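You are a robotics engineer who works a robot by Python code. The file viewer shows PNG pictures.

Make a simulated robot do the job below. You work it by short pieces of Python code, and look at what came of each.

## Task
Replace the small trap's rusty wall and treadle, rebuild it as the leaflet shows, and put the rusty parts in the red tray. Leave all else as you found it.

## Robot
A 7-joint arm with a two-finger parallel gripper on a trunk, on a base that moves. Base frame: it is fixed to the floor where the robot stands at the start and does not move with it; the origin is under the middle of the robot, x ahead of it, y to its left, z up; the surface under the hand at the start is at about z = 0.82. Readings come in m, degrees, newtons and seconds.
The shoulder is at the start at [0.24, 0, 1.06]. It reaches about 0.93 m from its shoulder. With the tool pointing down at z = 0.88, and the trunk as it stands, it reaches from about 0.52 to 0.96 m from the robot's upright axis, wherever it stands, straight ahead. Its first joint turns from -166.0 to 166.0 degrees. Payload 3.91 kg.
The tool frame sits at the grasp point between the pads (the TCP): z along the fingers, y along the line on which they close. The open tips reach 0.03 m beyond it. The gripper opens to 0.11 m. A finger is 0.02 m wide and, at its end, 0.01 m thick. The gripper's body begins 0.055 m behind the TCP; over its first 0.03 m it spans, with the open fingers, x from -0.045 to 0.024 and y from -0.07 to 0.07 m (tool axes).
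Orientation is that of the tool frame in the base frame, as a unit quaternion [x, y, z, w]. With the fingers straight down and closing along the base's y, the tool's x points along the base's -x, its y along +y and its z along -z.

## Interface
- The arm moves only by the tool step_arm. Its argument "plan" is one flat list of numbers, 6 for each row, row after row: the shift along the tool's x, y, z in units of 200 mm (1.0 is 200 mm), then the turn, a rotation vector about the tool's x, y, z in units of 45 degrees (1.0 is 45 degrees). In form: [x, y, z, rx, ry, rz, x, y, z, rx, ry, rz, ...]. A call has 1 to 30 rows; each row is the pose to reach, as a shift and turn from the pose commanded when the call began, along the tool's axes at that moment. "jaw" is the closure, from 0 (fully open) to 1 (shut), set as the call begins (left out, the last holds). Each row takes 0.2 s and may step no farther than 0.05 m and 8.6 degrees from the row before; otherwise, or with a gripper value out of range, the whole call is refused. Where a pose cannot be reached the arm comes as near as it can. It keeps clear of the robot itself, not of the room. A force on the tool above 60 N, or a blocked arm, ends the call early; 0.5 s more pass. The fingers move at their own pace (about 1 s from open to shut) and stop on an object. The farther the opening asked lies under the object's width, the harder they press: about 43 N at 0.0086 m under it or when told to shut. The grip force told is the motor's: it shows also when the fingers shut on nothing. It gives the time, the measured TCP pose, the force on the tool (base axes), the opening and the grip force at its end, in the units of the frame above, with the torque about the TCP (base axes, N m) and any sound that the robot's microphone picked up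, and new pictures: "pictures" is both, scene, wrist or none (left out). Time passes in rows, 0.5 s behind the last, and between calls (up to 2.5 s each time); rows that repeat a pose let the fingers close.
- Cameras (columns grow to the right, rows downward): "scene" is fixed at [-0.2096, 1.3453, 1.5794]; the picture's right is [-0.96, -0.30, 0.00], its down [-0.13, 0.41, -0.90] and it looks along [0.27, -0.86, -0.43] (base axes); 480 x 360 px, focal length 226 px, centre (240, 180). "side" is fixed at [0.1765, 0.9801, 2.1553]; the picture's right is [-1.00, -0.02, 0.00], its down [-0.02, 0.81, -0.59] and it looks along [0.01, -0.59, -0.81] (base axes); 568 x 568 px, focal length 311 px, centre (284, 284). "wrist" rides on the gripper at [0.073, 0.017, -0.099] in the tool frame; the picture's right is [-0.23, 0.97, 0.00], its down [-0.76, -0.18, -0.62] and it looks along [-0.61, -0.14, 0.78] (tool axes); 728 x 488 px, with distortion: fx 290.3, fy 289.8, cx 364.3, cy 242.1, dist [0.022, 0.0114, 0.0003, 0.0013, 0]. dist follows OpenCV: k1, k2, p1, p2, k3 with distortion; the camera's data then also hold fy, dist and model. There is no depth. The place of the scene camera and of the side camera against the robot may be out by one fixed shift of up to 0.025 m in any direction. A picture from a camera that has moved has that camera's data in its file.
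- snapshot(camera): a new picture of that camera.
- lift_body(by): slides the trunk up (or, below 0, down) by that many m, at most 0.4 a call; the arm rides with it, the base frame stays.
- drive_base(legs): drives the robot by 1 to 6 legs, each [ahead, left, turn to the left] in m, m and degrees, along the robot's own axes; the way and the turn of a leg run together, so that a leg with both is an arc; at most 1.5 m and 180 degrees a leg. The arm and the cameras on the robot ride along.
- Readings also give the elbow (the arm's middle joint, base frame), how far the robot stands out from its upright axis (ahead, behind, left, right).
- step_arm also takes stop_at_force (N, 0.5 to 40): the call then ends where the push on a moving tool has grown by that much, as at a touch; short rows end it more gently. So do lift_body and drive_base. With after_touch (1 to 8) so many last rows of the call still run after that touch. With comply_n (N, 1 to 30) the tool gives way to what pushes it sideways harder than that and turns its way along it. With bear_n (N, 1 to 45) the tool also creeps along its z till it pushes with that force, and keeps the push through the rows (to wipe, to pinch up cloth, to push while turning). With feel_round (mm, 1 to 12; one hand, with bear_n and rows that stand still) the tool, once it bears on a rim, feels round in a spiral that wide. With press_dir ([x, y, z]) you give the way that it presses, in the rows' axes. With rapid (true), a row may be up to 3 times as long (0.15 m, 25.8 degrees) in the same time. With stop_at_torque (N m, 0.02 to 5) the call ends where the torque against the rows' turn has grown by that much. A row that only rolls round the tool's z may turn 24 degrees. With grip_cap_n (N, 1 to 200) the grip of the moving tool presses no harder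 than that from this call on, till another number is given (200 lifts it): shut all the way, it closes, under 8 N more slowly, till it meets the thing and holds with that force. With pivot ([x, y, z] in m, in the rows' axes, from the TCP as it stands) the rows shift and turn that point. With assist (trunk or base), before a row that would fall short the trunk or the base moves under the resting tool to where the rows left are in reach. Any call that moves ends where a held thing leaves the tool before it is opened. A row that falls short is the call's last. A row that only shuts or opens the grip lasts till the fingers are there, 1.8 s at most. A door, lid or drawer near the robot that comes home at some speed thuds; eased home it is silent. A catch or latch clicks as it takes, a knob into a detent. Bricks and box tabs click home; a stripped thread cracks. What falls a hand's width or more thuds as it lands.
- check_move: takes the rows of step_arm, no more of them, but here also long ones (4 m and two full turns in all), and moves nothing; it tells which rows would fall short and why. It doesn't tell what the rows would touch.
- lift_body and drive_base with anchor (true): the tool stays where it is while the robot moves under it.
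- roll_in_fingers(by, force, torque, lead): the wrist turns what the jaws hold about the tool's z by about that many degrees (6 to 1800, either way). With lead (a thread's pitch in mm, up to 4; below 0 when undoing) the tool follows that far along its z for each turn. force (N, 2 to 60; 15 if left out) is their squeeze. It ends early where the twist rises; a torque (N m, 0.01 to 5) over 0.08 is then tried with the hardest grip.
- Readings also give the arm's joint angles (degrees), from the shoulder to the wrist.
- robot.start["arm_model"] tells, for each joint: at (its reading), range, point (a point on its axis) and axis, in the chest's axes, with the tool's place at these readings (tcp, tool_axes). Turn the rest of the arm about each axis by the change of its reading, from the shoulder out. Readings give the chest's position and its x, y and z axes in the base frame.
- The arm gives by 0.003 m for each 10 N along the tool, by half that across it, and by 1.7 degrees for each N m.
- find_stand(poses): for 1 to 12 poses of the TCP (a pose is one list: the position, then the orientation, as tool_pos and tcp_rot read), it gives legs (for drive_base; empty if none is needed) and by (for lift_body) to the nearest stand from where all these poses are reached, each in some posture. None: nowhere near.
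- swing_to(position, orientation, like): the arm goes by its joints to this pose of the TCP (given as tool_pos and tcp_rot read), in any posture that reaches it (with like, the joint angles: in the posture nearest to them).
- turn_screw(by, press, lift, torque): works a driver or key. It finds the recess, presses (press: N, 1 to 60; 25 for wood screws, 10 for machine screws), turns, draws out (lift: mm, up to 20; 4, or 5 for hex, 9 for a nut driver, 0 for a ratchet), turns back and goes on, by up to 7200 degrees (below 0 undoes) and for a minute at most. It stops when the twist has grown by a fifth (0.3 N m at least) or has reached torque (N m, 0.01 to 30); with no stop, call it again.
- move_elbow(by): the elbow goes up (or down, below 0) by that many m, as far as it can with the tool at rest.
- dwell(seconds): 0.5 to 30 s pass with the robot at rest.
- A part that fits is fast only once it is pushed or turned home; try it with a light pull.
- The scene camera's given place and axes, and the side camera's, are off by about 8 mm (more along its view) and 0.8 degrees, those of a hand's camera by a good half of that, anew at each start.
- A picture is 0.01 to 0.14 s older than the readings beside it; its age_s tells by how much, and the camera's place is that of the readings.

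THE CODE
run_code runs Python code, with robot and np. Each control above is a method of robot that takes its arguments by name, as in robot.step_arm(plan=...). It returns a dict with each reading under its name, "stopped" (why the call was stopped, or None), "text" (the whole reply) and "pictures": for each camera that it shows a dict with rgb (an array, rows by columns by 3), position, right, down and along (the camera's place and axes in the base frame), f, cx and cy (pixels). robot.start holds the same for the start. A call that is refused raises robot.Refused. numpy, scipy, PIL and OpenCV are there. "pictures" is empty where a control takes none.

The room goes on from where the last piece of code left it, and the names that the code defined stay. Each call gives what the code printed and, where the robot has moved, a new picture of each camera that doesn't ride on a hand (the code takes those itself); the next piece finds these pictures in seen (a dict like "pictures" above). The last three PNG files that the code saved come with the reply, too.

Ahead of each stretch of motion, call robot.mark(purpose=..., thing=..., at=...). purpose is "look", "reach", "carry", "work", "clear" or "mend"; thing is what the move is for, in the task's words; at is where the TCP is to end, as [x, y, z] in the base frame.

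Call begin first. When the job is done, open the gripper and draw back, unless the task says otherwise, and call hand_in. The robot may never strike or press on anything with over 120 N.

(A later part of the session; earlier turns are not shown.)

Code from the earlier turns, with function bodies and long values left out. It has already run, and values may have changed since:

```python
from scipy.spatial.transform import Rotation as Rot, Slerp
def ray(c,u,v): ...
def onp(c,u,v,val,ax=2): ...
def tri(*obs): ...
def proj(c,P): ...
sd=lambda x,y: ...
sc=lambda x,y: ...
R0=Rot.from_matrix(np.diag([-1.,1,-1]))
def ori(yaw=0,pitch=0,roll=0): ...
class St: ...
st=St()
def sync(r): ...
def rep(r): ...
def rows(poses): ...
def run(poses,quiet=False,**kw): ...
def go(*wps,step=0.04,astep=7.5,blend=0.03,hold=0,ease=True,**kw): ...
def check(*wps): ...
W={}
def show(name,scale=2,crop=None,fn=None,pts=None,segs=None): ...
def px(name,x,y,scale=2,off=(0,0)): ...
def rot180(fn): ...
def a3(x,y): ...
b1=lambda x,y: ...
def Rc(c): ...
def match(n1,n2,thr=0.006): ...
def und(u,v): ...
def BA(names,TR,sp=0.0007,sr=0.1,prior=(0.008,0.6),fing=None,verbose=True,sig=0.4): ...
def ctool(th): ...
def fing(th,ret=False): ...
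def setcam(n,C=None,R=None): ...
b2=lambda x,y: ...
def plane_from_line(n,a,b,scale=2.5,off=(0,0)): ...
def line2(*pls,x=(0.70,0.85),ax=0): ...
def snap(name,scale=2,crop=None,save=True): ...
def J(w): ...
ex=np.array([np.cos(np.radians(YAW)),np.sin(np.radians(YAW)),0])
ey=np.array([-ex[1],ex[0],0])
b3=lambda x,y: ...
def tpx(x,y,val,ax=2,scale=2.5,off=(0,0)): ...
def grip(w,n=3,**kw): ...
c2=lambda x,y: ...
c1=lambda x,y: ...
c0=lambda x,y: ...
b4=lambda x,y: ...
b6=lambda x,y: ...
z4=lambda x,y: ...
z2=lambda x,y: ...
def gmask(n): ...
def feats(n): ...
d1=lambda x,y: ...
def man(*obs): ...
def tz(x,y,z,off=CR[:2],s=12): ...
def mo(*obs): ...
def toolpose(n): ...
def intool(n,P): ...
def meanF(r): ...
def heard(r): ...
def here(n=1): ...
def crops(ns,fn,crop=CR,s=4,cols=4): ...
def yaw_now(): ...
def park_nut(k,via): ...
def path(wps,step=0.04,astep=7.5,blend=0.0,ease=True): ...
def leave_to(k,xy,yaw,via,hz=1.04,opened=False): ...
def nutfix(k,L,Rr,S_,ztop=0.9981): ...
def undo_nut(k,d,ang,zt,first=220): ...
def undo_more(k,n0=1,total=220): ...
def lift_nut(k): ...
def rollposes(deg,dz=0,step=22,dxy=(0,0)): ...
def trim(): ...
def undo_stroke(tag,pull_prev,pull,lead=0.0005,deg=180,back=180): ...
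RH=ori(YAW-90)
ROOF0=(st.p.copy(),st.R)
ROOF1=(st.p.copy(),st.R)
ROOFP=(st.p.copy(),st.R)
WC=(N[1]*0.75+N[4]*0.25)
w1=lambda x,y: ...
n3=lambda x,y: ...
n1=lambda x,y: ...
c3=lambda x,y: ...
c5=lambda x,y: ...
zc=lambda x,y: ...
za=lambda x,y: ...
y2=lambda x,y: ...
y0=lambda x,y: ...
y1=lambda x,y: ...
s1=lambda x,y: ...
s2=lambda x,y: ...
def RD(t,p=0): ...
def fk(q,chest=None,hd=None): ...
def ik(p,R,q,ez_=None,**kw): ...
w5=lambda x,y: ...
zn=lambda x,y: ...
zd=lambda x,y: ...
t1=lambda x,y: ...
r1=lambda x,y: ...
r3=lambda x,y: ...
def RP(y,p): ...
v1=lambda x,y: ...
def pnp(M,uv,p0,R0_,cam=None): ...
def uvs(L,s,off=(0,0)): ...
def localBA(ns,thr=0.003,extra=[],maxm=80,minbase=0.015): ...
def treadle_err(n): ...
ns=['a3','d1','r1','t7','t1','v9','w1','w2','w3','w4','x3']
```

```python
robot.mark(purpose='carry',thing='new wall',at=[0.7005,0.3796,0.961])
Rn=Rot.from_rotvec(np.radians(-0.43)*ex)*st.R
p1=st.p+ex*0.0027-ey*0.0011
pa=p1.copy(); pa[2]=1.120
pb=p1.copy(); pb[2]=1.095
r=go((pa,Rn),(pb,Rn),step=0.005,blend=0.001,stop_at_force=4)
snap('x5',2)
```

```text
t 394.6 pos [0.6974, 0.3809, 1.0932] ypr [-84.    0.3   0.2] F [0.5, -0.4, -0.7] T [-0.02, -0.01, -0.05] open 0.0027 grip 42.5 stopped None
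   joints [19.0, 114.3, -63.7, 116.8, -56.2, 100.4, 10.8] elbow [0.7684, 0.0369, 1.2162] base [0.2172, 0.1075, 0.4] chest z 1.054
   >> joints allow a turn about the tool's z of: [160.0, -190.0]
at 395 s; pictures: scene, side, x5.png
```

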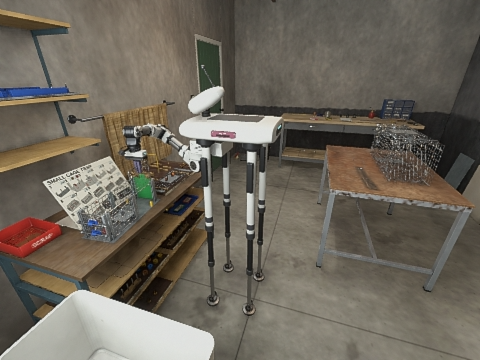

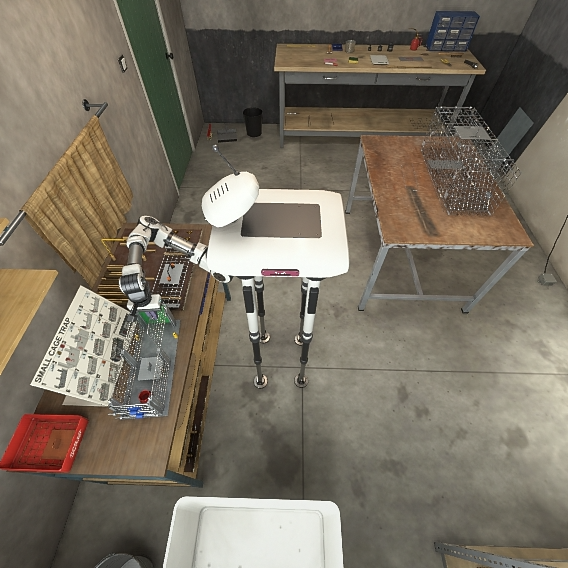

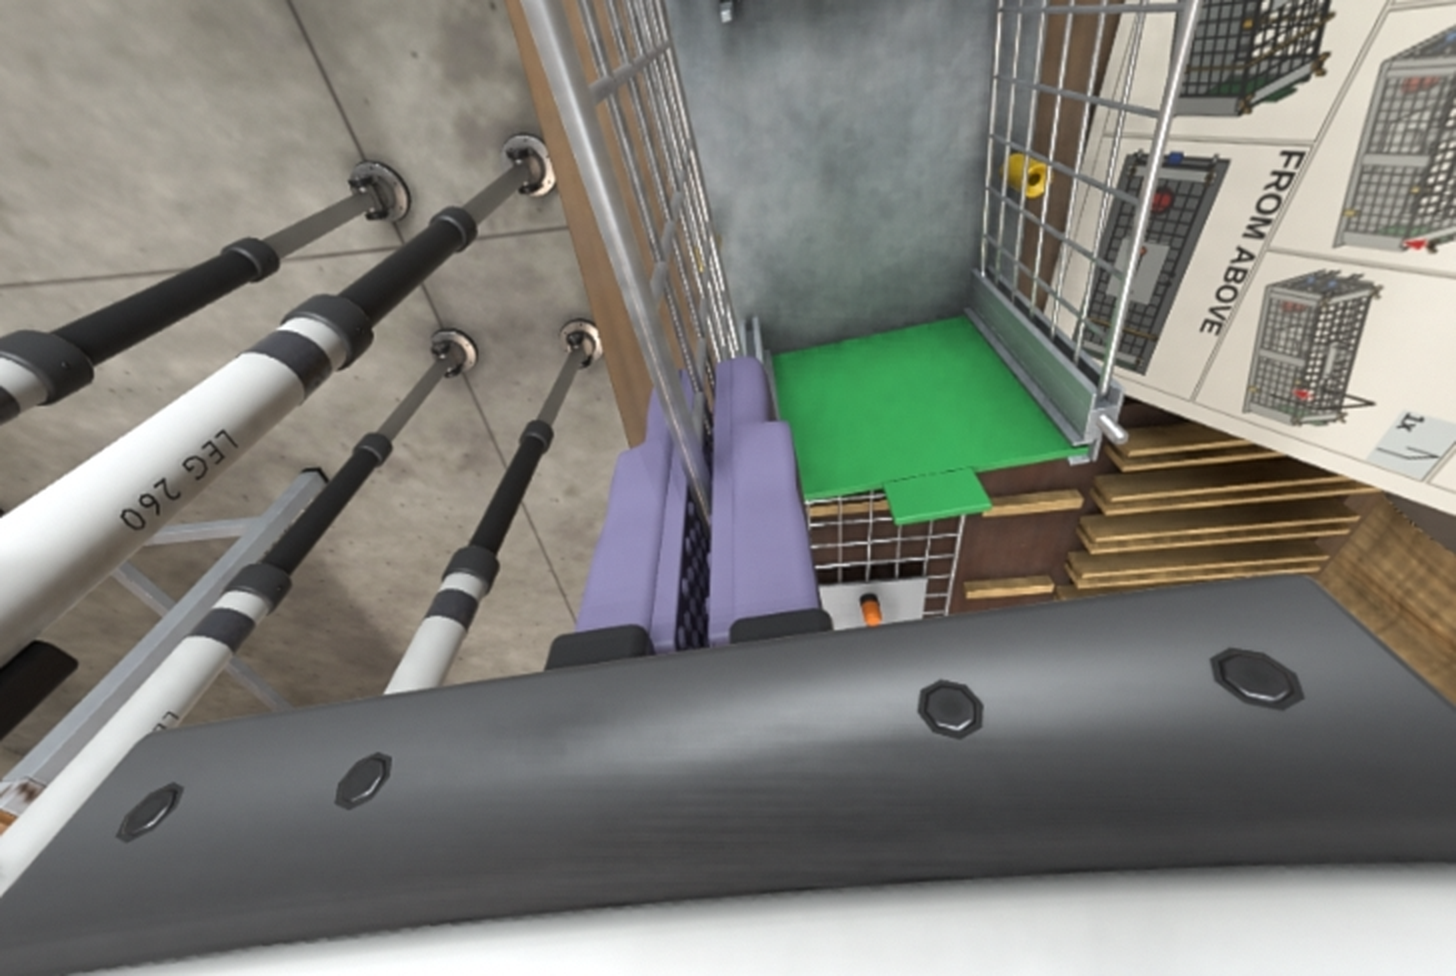

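```python
localBA(['w3','w4','x3','x5'])
for n in ['w3','w4','x3','x5']:
    p,R=toolpose(n)
    off=np.array([0.0013,-0.0002,0]) if n[0]=='x' else np.zeros(3)
    print(n,np.round(p,4),np.round(W[n]['tcp'],4),np.round(R.apply([0,0,1]),4))
    for xx in (-0.09,0.09):
        q=p+R.apply(np.array([xx,0,0.135])+off)-np.array([*WC[:2],0])
        print('    ',xx,np.round([q@ex*1000,q@ey*1000,q[2]*1000],1))
```

```text
w3 10; w4 80; x3 80; 
median 0.055558892410375815
w3 [ 0.3 -0.5  0. ] [ 0.09 -0.08  0.02] | w4 [-0.5 -0.  -0. ] [ 0.02  0.02 -0.07] | x3 [0.5 1.2 0. ] [-0.02 -0.08  0.01] | x5 [-0.4 -0.7  0. ] [0.01 0.17 0.05] | 
w3 [0.6973 0.3827 0.9603] [0.6968 0.3812 0.9583] [ 0.0062  0.0007 -1.    ]
     -0.09 [  0.6 -87.2 825.3]
     0.09 [  0.8  92.8 825.3]
w4 [0.6978 0.3824 1.1158] [0.6969 0.3824 1.1162] [ 0.0038  0.0003 -1.    ]
     -0.09 [  0.6 -87.5 980.8]
     0.09 [  1.1  92.5 980.8]
x3 [0.6959 0.3826 1.1233] [0.6958 0.3818 1.1216] [ 0.0018  0.0054 -1.    ]
     -0.09 [ -1.5 -85.1 987.8]
     0.09 [ -1.4  94.9 988.8]
x5 [0.6986 0.381  1.0937] [0.6974 0.3809 1.0932] [ 0.0011 -0.0014 -1.    ]
     -0.09 [  1.  -87.9 958.8]
     0.09 [  0.9  92.1 958.6]
at 395 s; pictures: none, as the robot has not moved
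```

```python
pb=st.p.copy(); pb[2]=0.956; pb[0]-=0.0003
r=go((pb,st.R),step=0.02,ease=False,stop_at_force=6)
snap('x6',2)
show('w3',2,fn='a.png')
```

```text
END OFF by 0.0027
t 401.1 pos [0.698, 0.38, 0.9575] ypr [-84.2   0.3   0.2] F [0.4, 0.4, 0.6] T [-0.02, 0.0, -0.05] open 0.0027 grip 43.2 stopped stopped in row 7: the force on the tool changed by as much as was asked; the commanded pose now lies on the row's line, as far along as the tool got
   joints [18.9, 105.6, -78.8, 128.2, -71.1, 89.2, 14.8] elbow [0.7928, 0.0366, 1.1593] base [0.2172, 0.1075, 0.4] chest z 1.055
   >> joints allow a turn about the tool's z of: [160.0, -190.0]
   >> stopped in row 7: the force on the tool changed by as much as was asked; the commanded pose now lies on the row's line, as far along as the tool got
at 401 s; pictures: scene, side, x6.png, a.png
```

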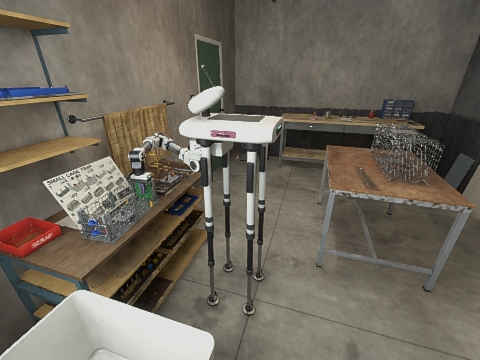

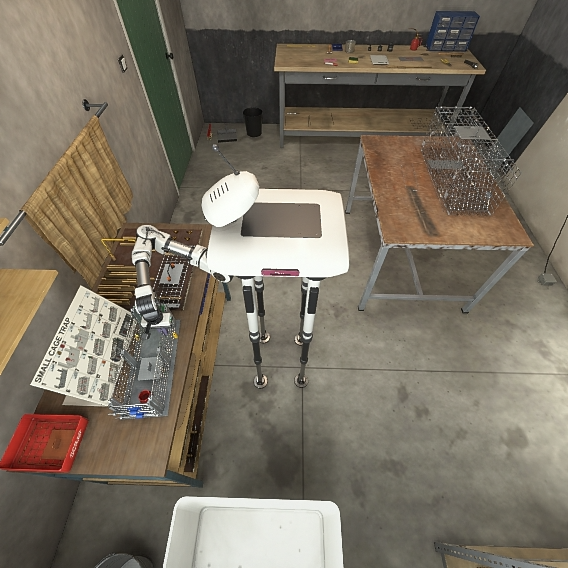

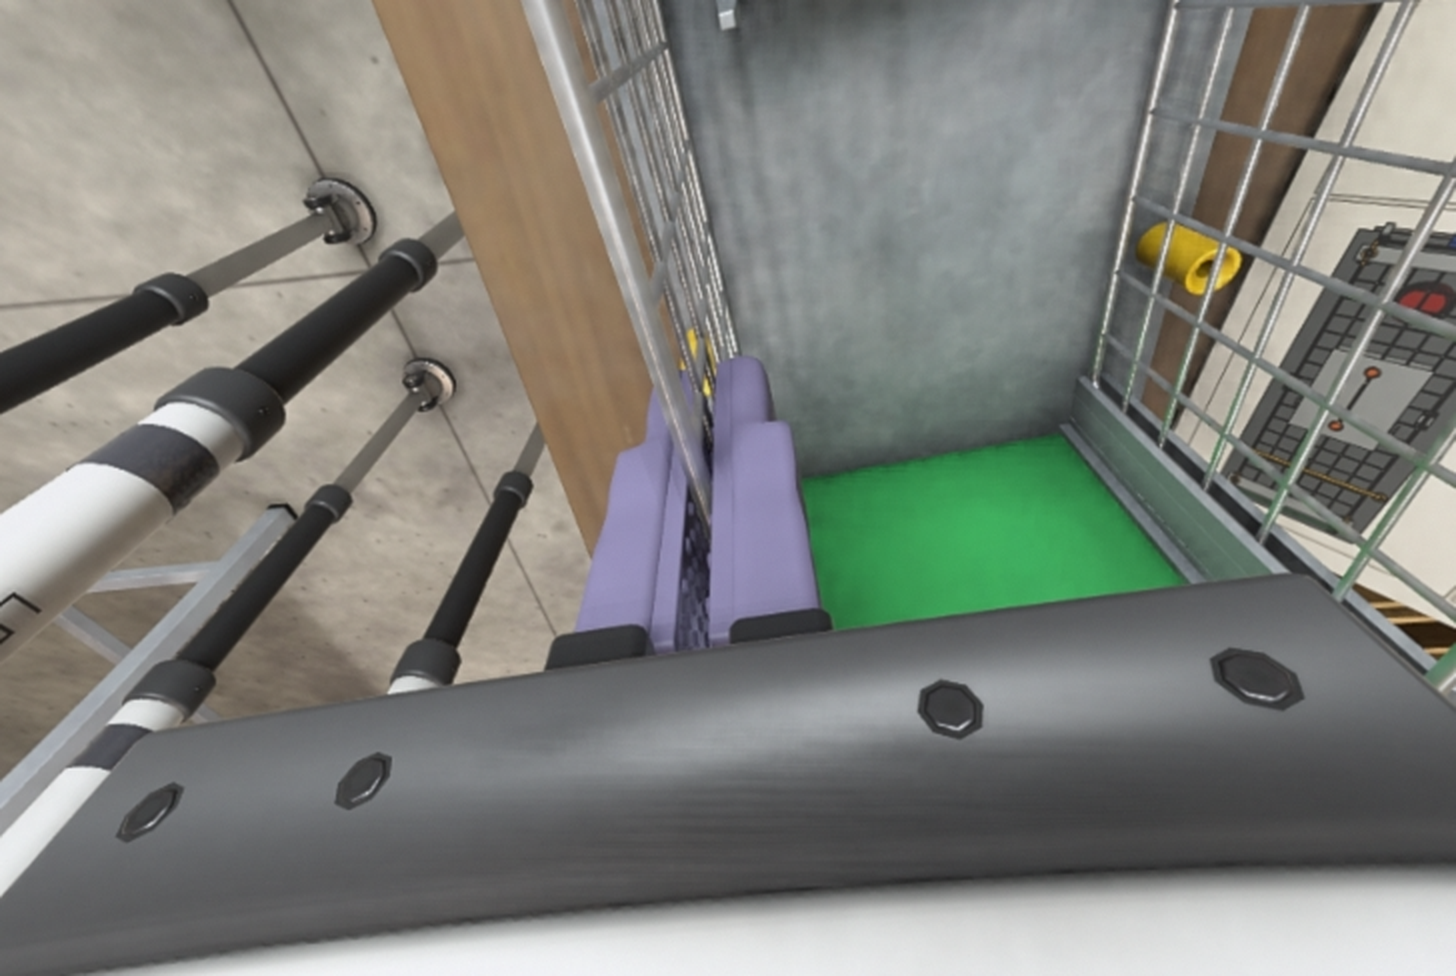

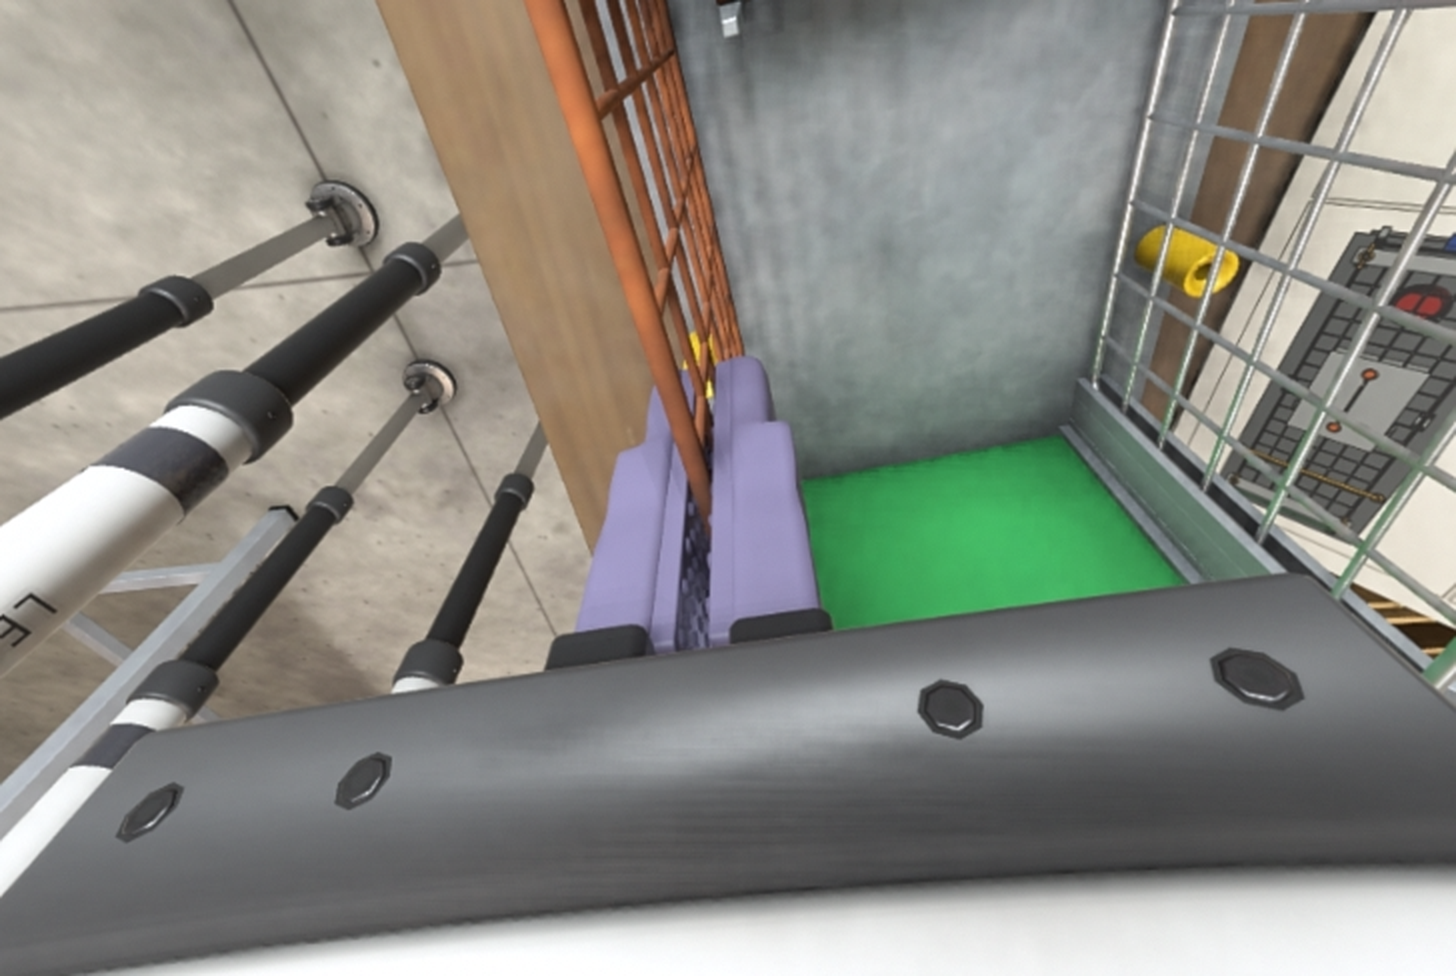

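```python
robot.mark(purpose='clear',thing='new wall',at=[0.705,0.37,1.07])
grip(0.024,2,quiet=True)
p=st.p.copy()
r=go((p+[0,0,0.06],RH),([0.712,0.355,1.075],RH),blend=0.02)
snap('x7',2)
print(ROOFP, W['r5']['cmd'][0], W['r5']['tcp'], W['r6']['cmd'][0], W['r6']['tcp'], W['r6']['open'])
print([k for k in W if k.startswith('r')])
```

```text
t 403.6 pos [0.7138, 0.3569, 1.0742] ypr [-84.    0.2  -0.2] F [0.4, -0.4, 0.7] T [0.0, -0.02, 0.0] open 0.024 grip 0.0 stopped None
   joints [23.6, 111.3, -64.2, 119.8, -58.1, 99.9, 8.3] elbow [0.7731, 0.0079, 1.199] base [0.2172, 0.1075, 0.4] chest z 1.055
   >> joints allow a turn about the tool's z of: [170.0, -180.0]
(array([ 0.7873, -0.0081,  0.91  ]), Rotation.from_matrix(array([[-0.0057,  1.    , -0.    ],
                            [ 1.    ,  0.0057,  0.0028],
                            [ 0.0028,  0.    , -1.    ]]))) [ 0.7873 -0.0081  0.91  ] [ 0.7872 -0.0081  0.9111] [ 0.7873 -0.0081  0.91  ] [ 0.7875 -0.0082  0.9112] 0.0307
['r1', 'r2', 'r3', 'r4', 'r5', 'r6']
at 404 s; pictures: scene, side, x7.png
```

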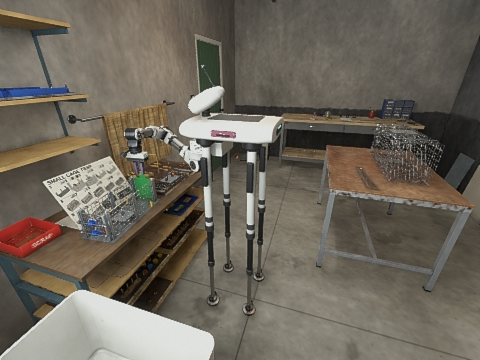

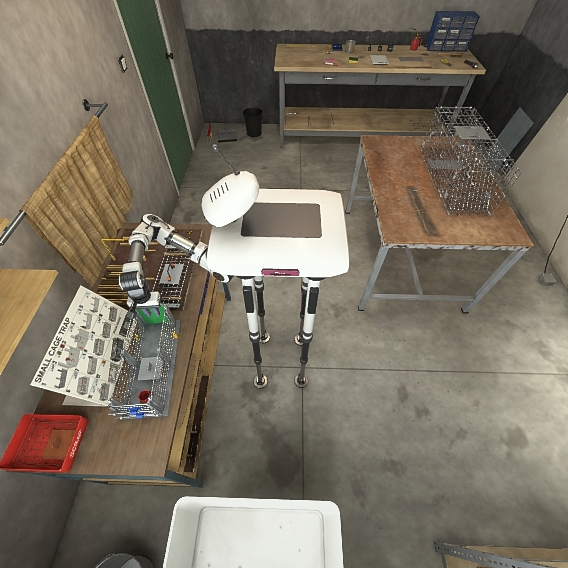

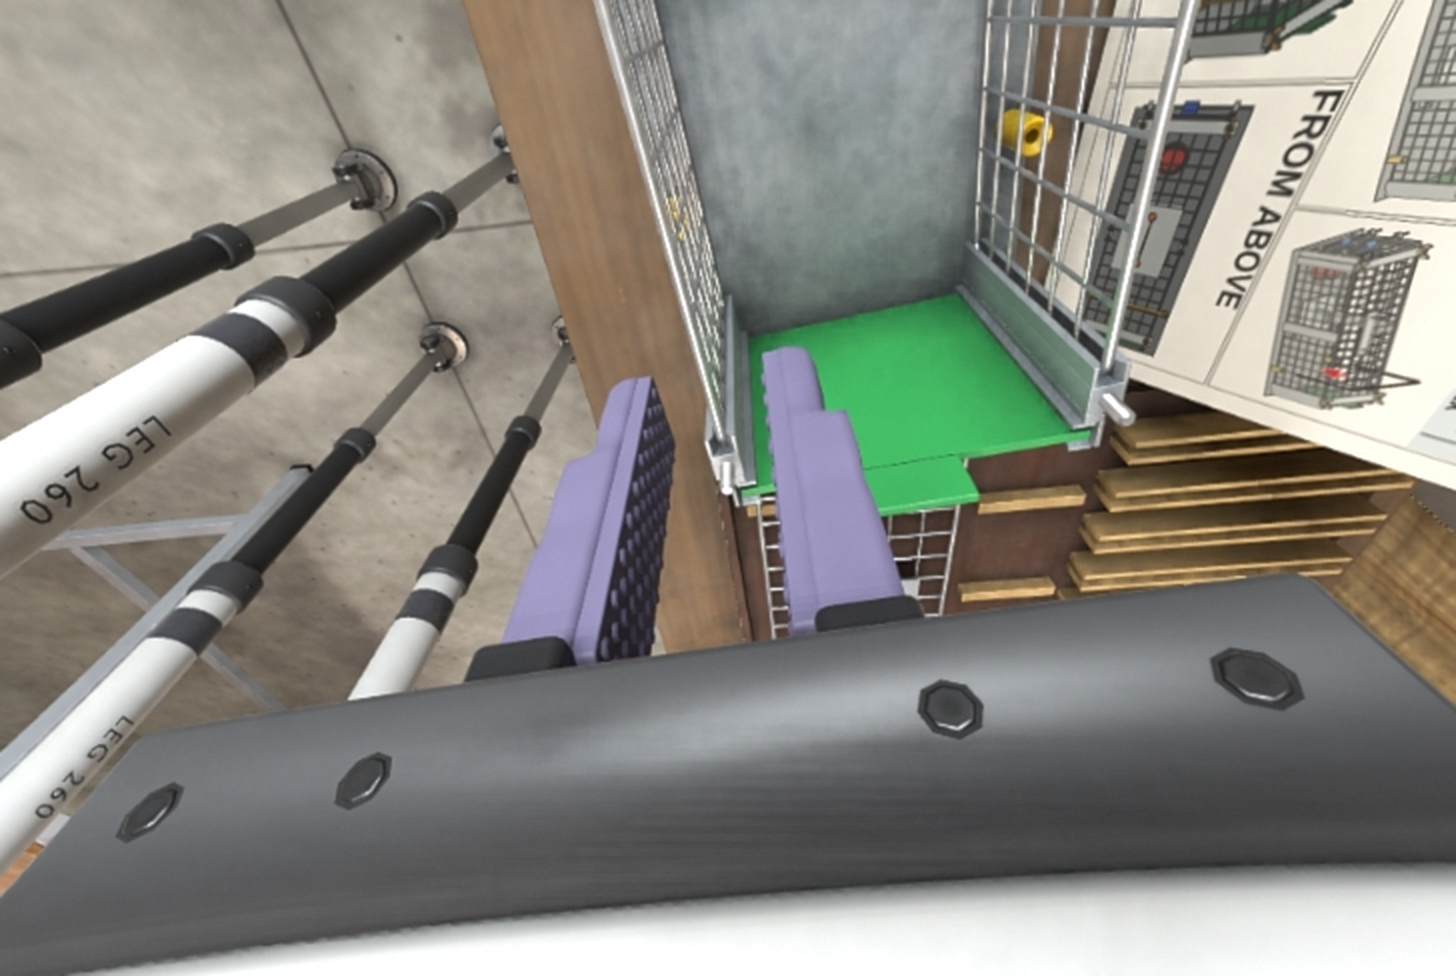

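```python
show('x7',8,crop=(320,170,420,270),fn='a.png')
robot.mark(purpose='reach',thing='roof',at=list(ROOFP[0]))
pR,RR=ROOFP
r=go(([0.765,0.17,1.075],Slerp([0,1],Rot.concatenate([RH,RR]))(0.6)),(pR+[0,0,0.09],RR),(pR+[0,0,0.03],RR),blend=0.06,jaw=J(0.03))
snap('y1',2)
show('r6',2,fn='b.png')
```

```text
t 406.6 pos [0.7891, -0.0065, 0.9386] ypr [-89.5  -0.2   0. ] F [0.4, 0.2, -0.4] T [0.0, -0.02, 0.02] open 0.0298 grip 0.0 stopped None
   joints [86.2, 97.8, -78.2, 130.8, -76.3, 93.6, -44.6] elbow [0.5157, -0.2426, 1.1128] base [0.2172, 0.1075, 0.4] chest z 1.0568
   >> joints allow a turn about the tool's z of: [110.0, -130.0]
at 407 s; pictures: scene, side, a.png, y1.png, b.png
```

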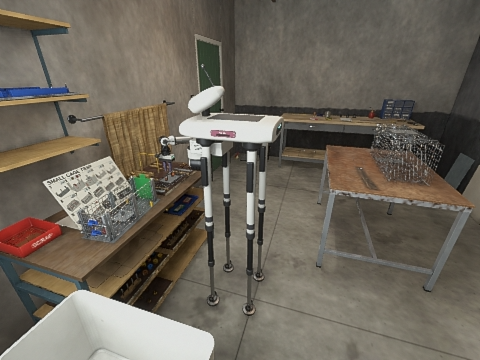

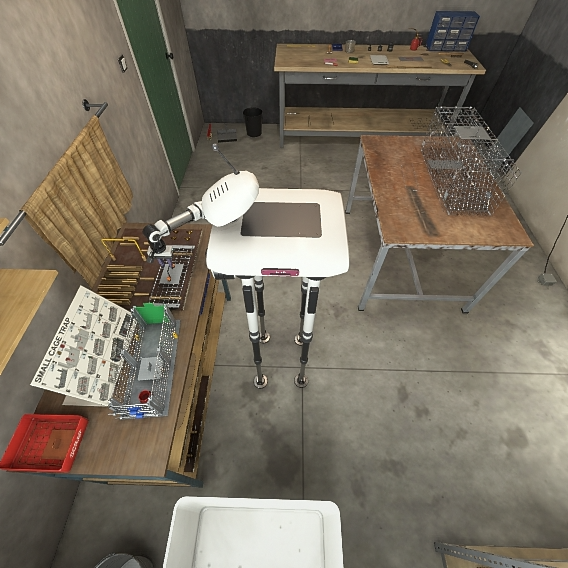

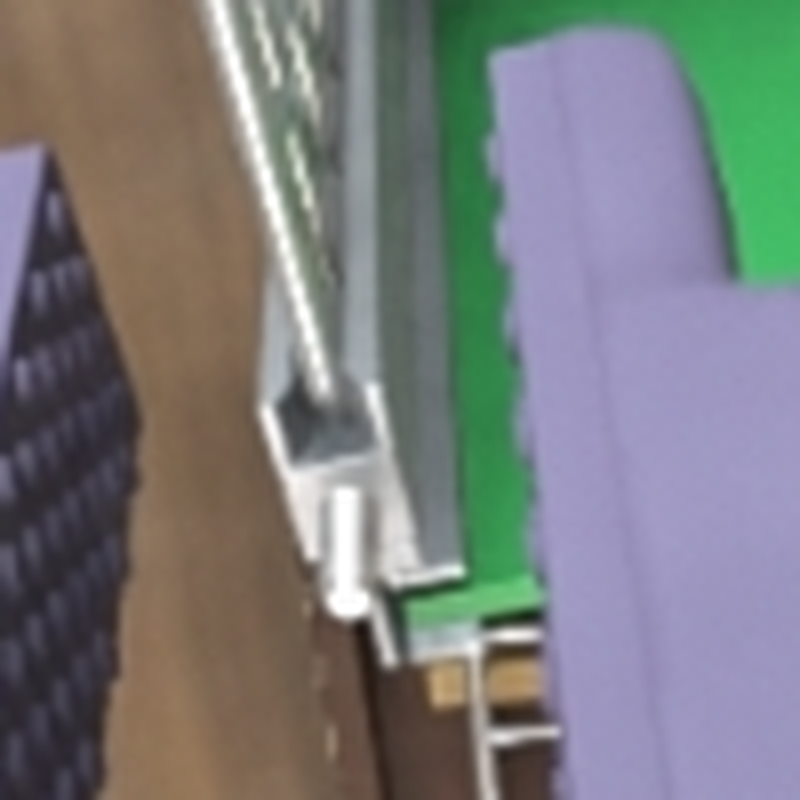

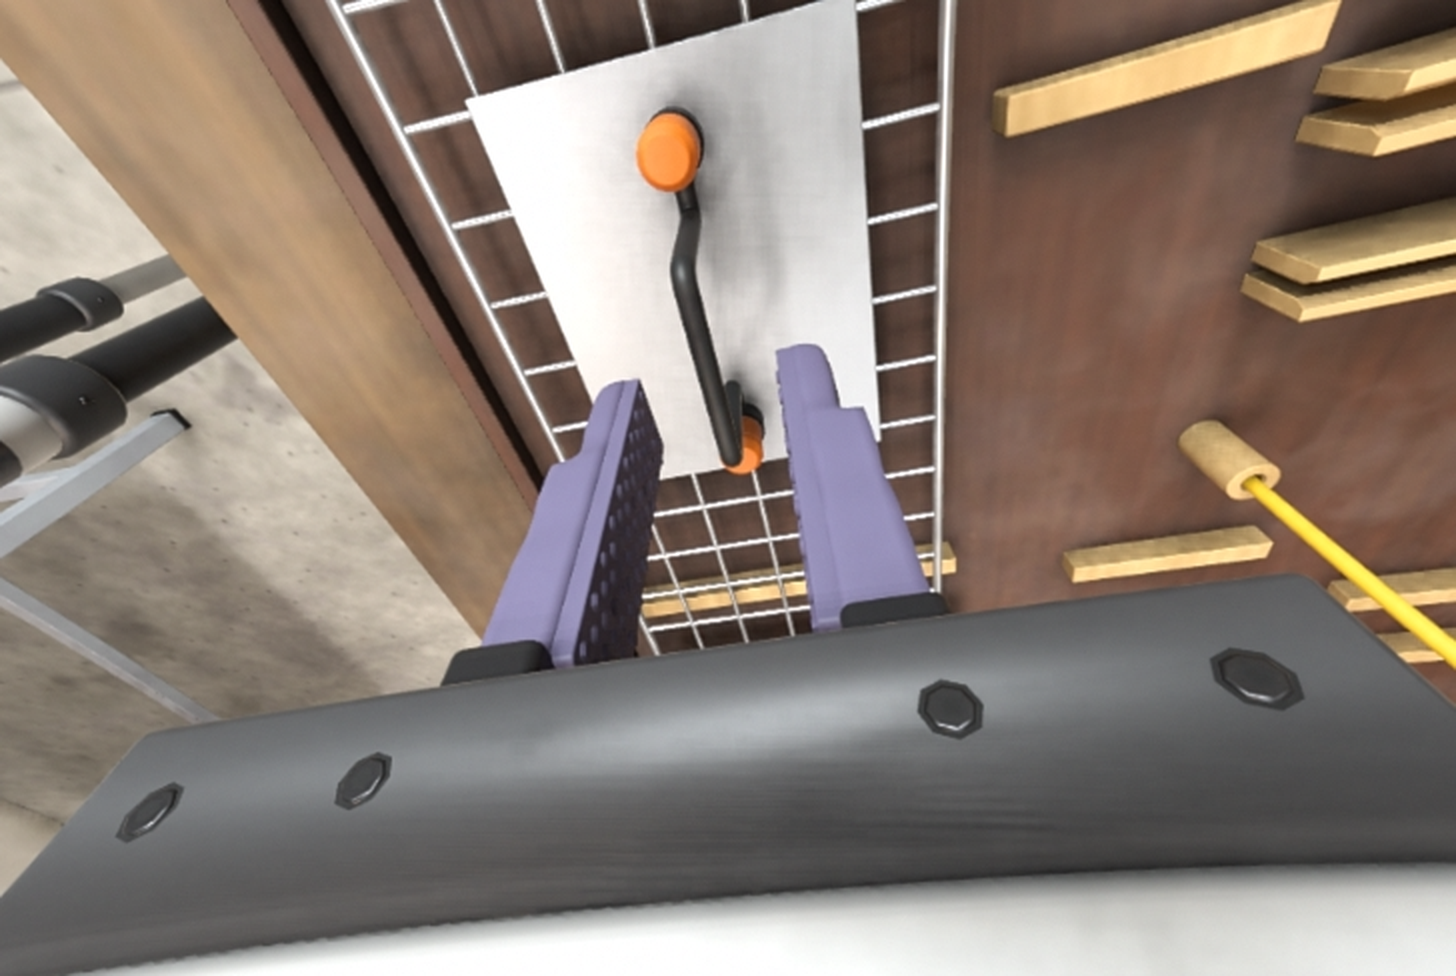

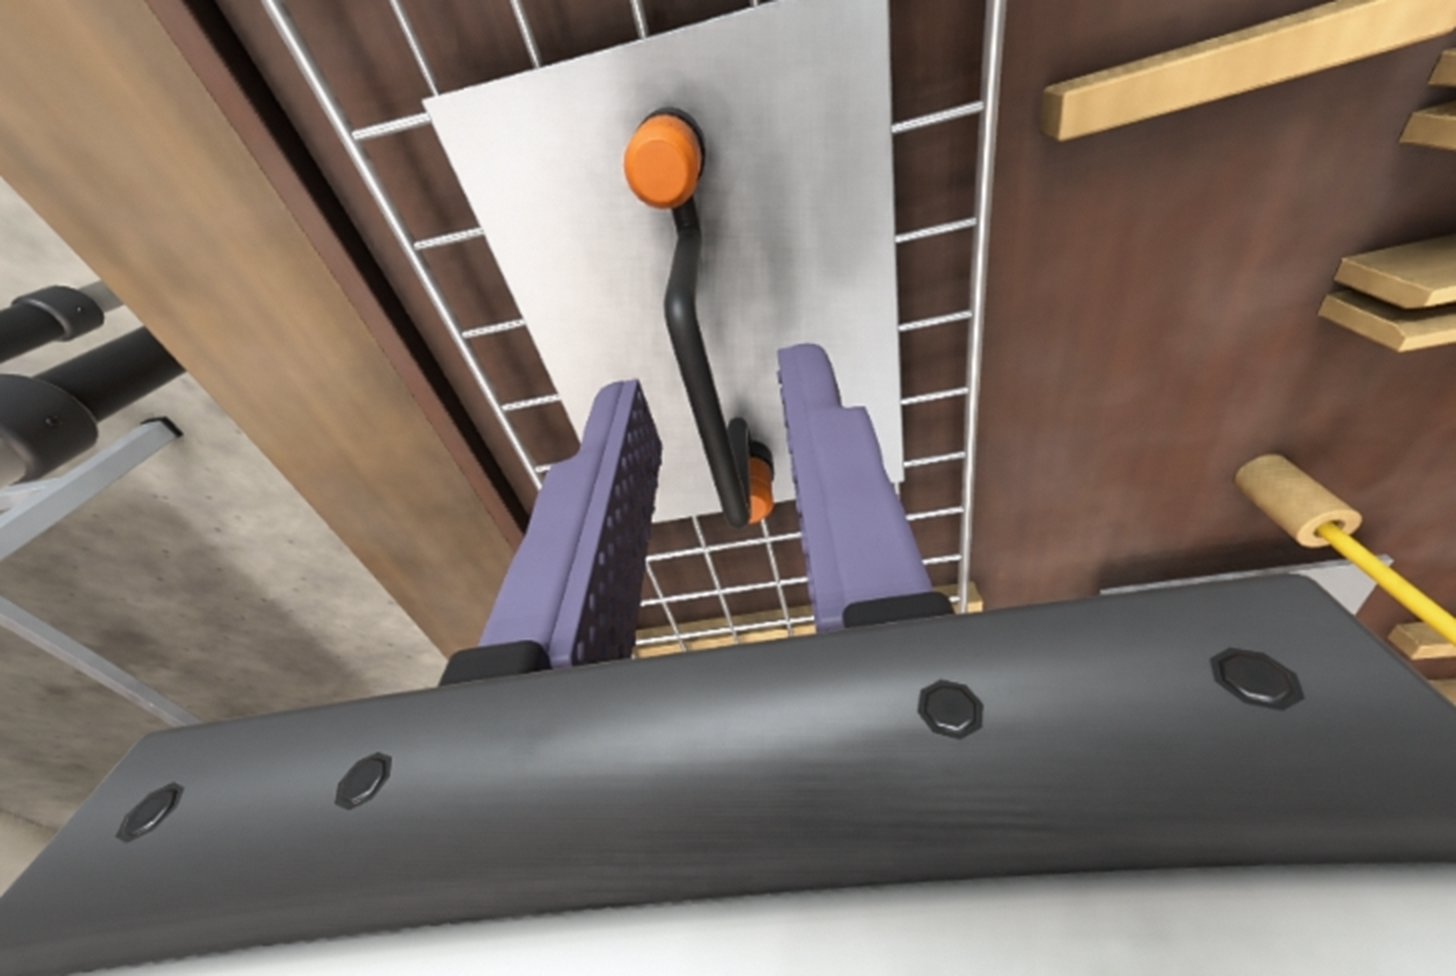

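```python
localBA(['r4','r5','r6','y1'])
for n in ['r4','r5','r6','y1']:
    p,R=toolpose(n); print(n,np.round(p,4),np.round((R*R0.inv()).as_euler('ZYX',degrees=True),2),np.round(W[n]['tcp'],4),np.round(W[n]['cmd'][0],4))
```

```text
r4 78; r5 60; r6 78; 
median 0.1619551169595796
r4 [-0.1  0.8 -0.2] [ 0.11  0.41 -0.09] | r5 [ 0.6 -0.5  0.1] [ 0.29  0.13 -0.  ] | r6 [ 0.3 -0.3  0. ] [ 0.2  -0.25  0.02] | y1 [-0.8  0.   0. ] [-0.59 -0.27  0.07] | 
r4 [ 0.7874 -0.0074  0.9223] [-89.73   0.29  -0.42] [ 0.7866 -0.0072  0.9221] [ 0.786 -0.008  0.922]
r5 [ 0.787  -0.0094  0.9104] [-89.66   0.53  -0.28] [ 0.7872 -0.0081  0.9111] [ 0.7873 -0.0081  0.91  ]
r6 [ 0.7871 -0.0093  0.9105] [-89.63   0.43   0.07] [ 0.7875 -0.0082  0.9112] [ 0.7873 -0.0081  0.91  ]
y1 [ 0.7886 -0.0057  0.9389] [-89.39  -0.39   0.17] [ 0.7891 -0.0065  0.9386] [ 0.7873 -0.0081  0.94  ]
at 407 s; pictures: none, as the robot has not moved
```

```python
Rn=Rot.from_euler('z',-0.2,degrees=True)*Rot.from_euler('x',0.4,degrees=True)*st.R
print(np.round((Rn*R0.inv()).as_euler('ZYX',degrees=True),2))
r=go((st.p+[-0.0015,-0.003,-0.0285],Rn),step=0.015,quiet=True)
snap('y2',2,save=False)
r=grip(0,4)
snap('y3',2)
show('r5',2,fn='b.png')
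```

```text
[-89.88   0.56   0.  ]
t 409.4 pos [0.7874, -0.0099, 0.9113] ypr [-90.   -0.6  -0.1] F [-0.1, -0.1, 0.3] T [0.0, 0.0, -0.04] open 0.0044 grip 43.6 stopped None
   joints [87.1, 95.7, -82.1, 131.8, -80.0, 91.7, -44.6] elbow [0.5097, -0.2414, 1.0942] base [0.2172, 0.1075, 0.4] chest z 1.0568
   >> mean force: [-0.1, -0.21, 0.03]
   >> joints allow a turn about the tool's z of: [160.0, -130.0]
at 409 s; pictures: scene, side, y3.png, b.png
```

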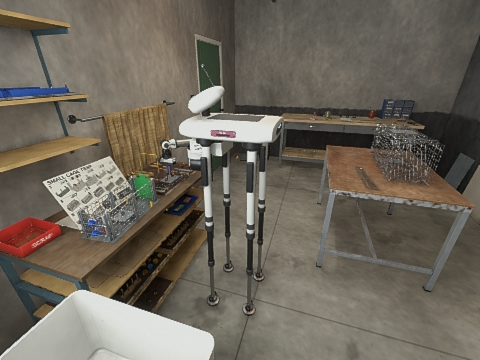

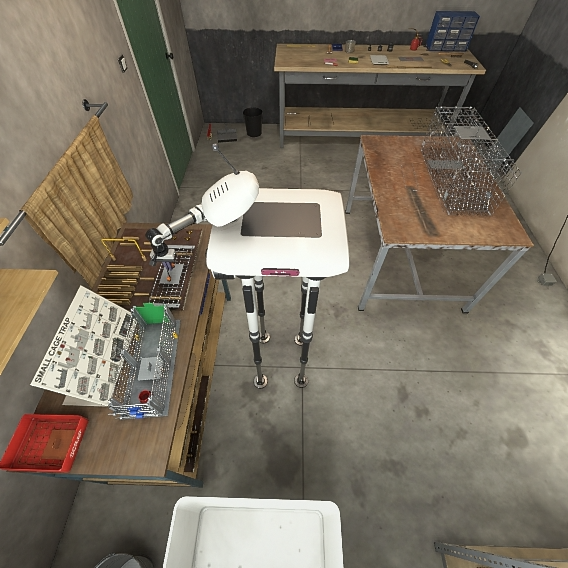

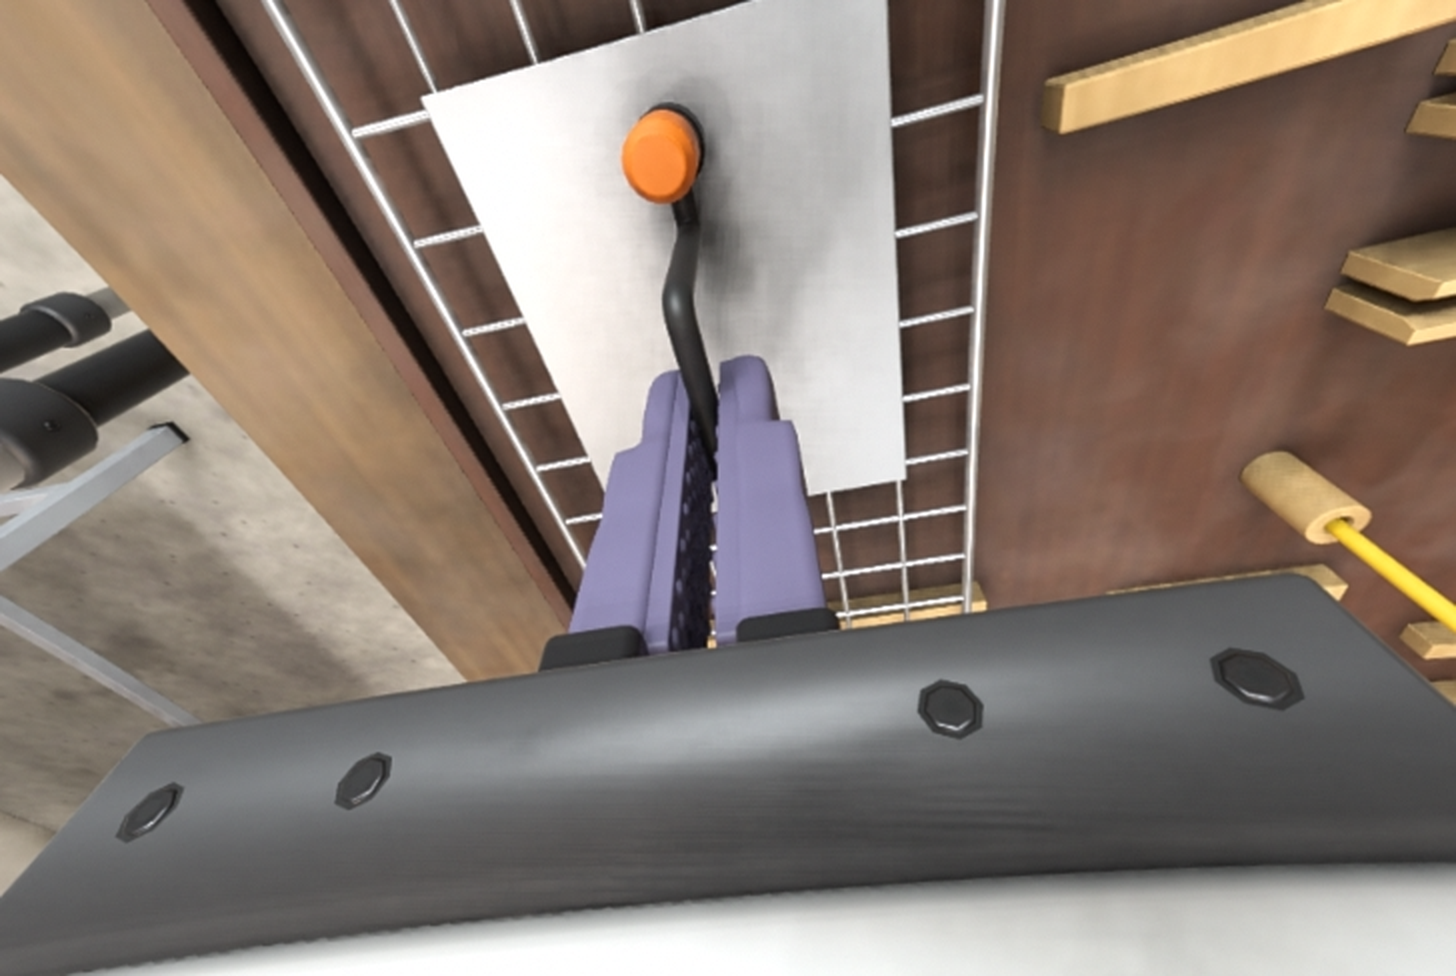

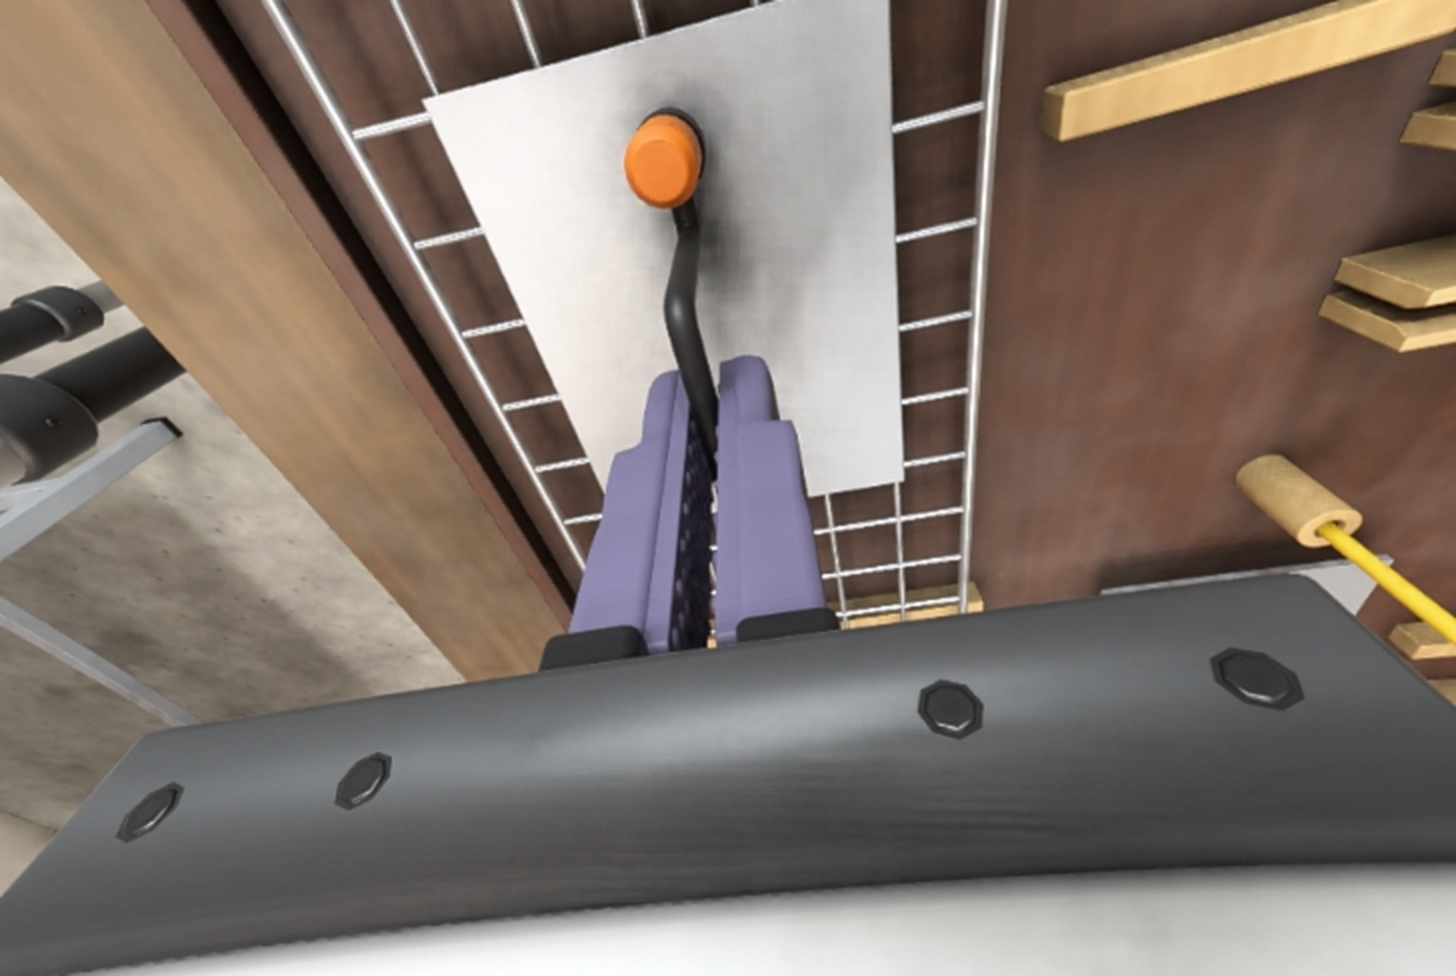

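```python
print(ROOF0,ROOF1)
for n in ['r1','r2','r3']:
    p,R=toolpose(n); print(n,np.round(p,4),np.round((R*R0.inv()).as_euler('ZYX',degrees=True),2),np.round(W[n]['tcp'],4),np.round(W[n]['cmd'][0],4))
robot.mark(purpose='carry',thing='roof',at=[0.7594,0.4823,1.0446])
p=st.p.copy(); Rk=st.R
tgt=np.array([0.7594,0.4815,1.078])
r=go((p+[0,0,0.02],Rk),([p[0],p[1],1.125],Rk),([tgt[0],tgt[1],1.125],RH),(tgt,RH),step=0.032,blend=0.04)
snap('y4',2)
show('r3',2,fn='b.png')
```

```text
(array([0.7586, 0.4831, 1.042 ]), Rotation.from_matrix(array([[-0.1037,  0.9946,  0.    ],
                            [ 0.9946,  0.1037,  0.    ],
                            [ 0.    ,  0.    , -1.    ]]))) (array([0.7586, 0.4831, 1.058 ]), Rotation.from_matrix(array([[-0.1037,  0.9946,  0.    ],
                            [ 0.9946,  0.1037,  0.    ],
                            [ 0.    ,  0.    , -1.    ]])))
r1 [0.76   0.4862 1.0911] [-84.33  -0.11  -0.27] [0.7583 0.4852 1.0917] [0.7592 0.4847 1.09  ]
r2 [0.7591 0.4833 1.043 ] [-84.2    0.12   0.23] [0.7594 0.4823 1.0446] [0.7586 0.4831 1.042 ]
r3 [0.7594 0.4833 1.0576] [-84.29   0.04   0.2 ] [0.7592 0.4826 1.0579] [0.7586 0.4831 1.058 ]
t 414.9 pos [0.7599, 0.4835, 1.0772] ypr [-84.    0.2  -0.3] F [-0.4, 0.3, -4.5] T [0.02, 0.01, 0.01] open 0.0044 grip 42.8 stopped None
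   joints [2.8, 113.6, -76.3, 96.5, -64.4, 99.9, 2.9] elbow [0.7844, 0.1303, 1.2057] base [0.2172, 0.1075, 0.4] chest z 1.0555
   >> joints allow a turn about the tool's z of: [170.0, -180.0]
at 415 s; pictures: scene, side, y4.png, b.png
```

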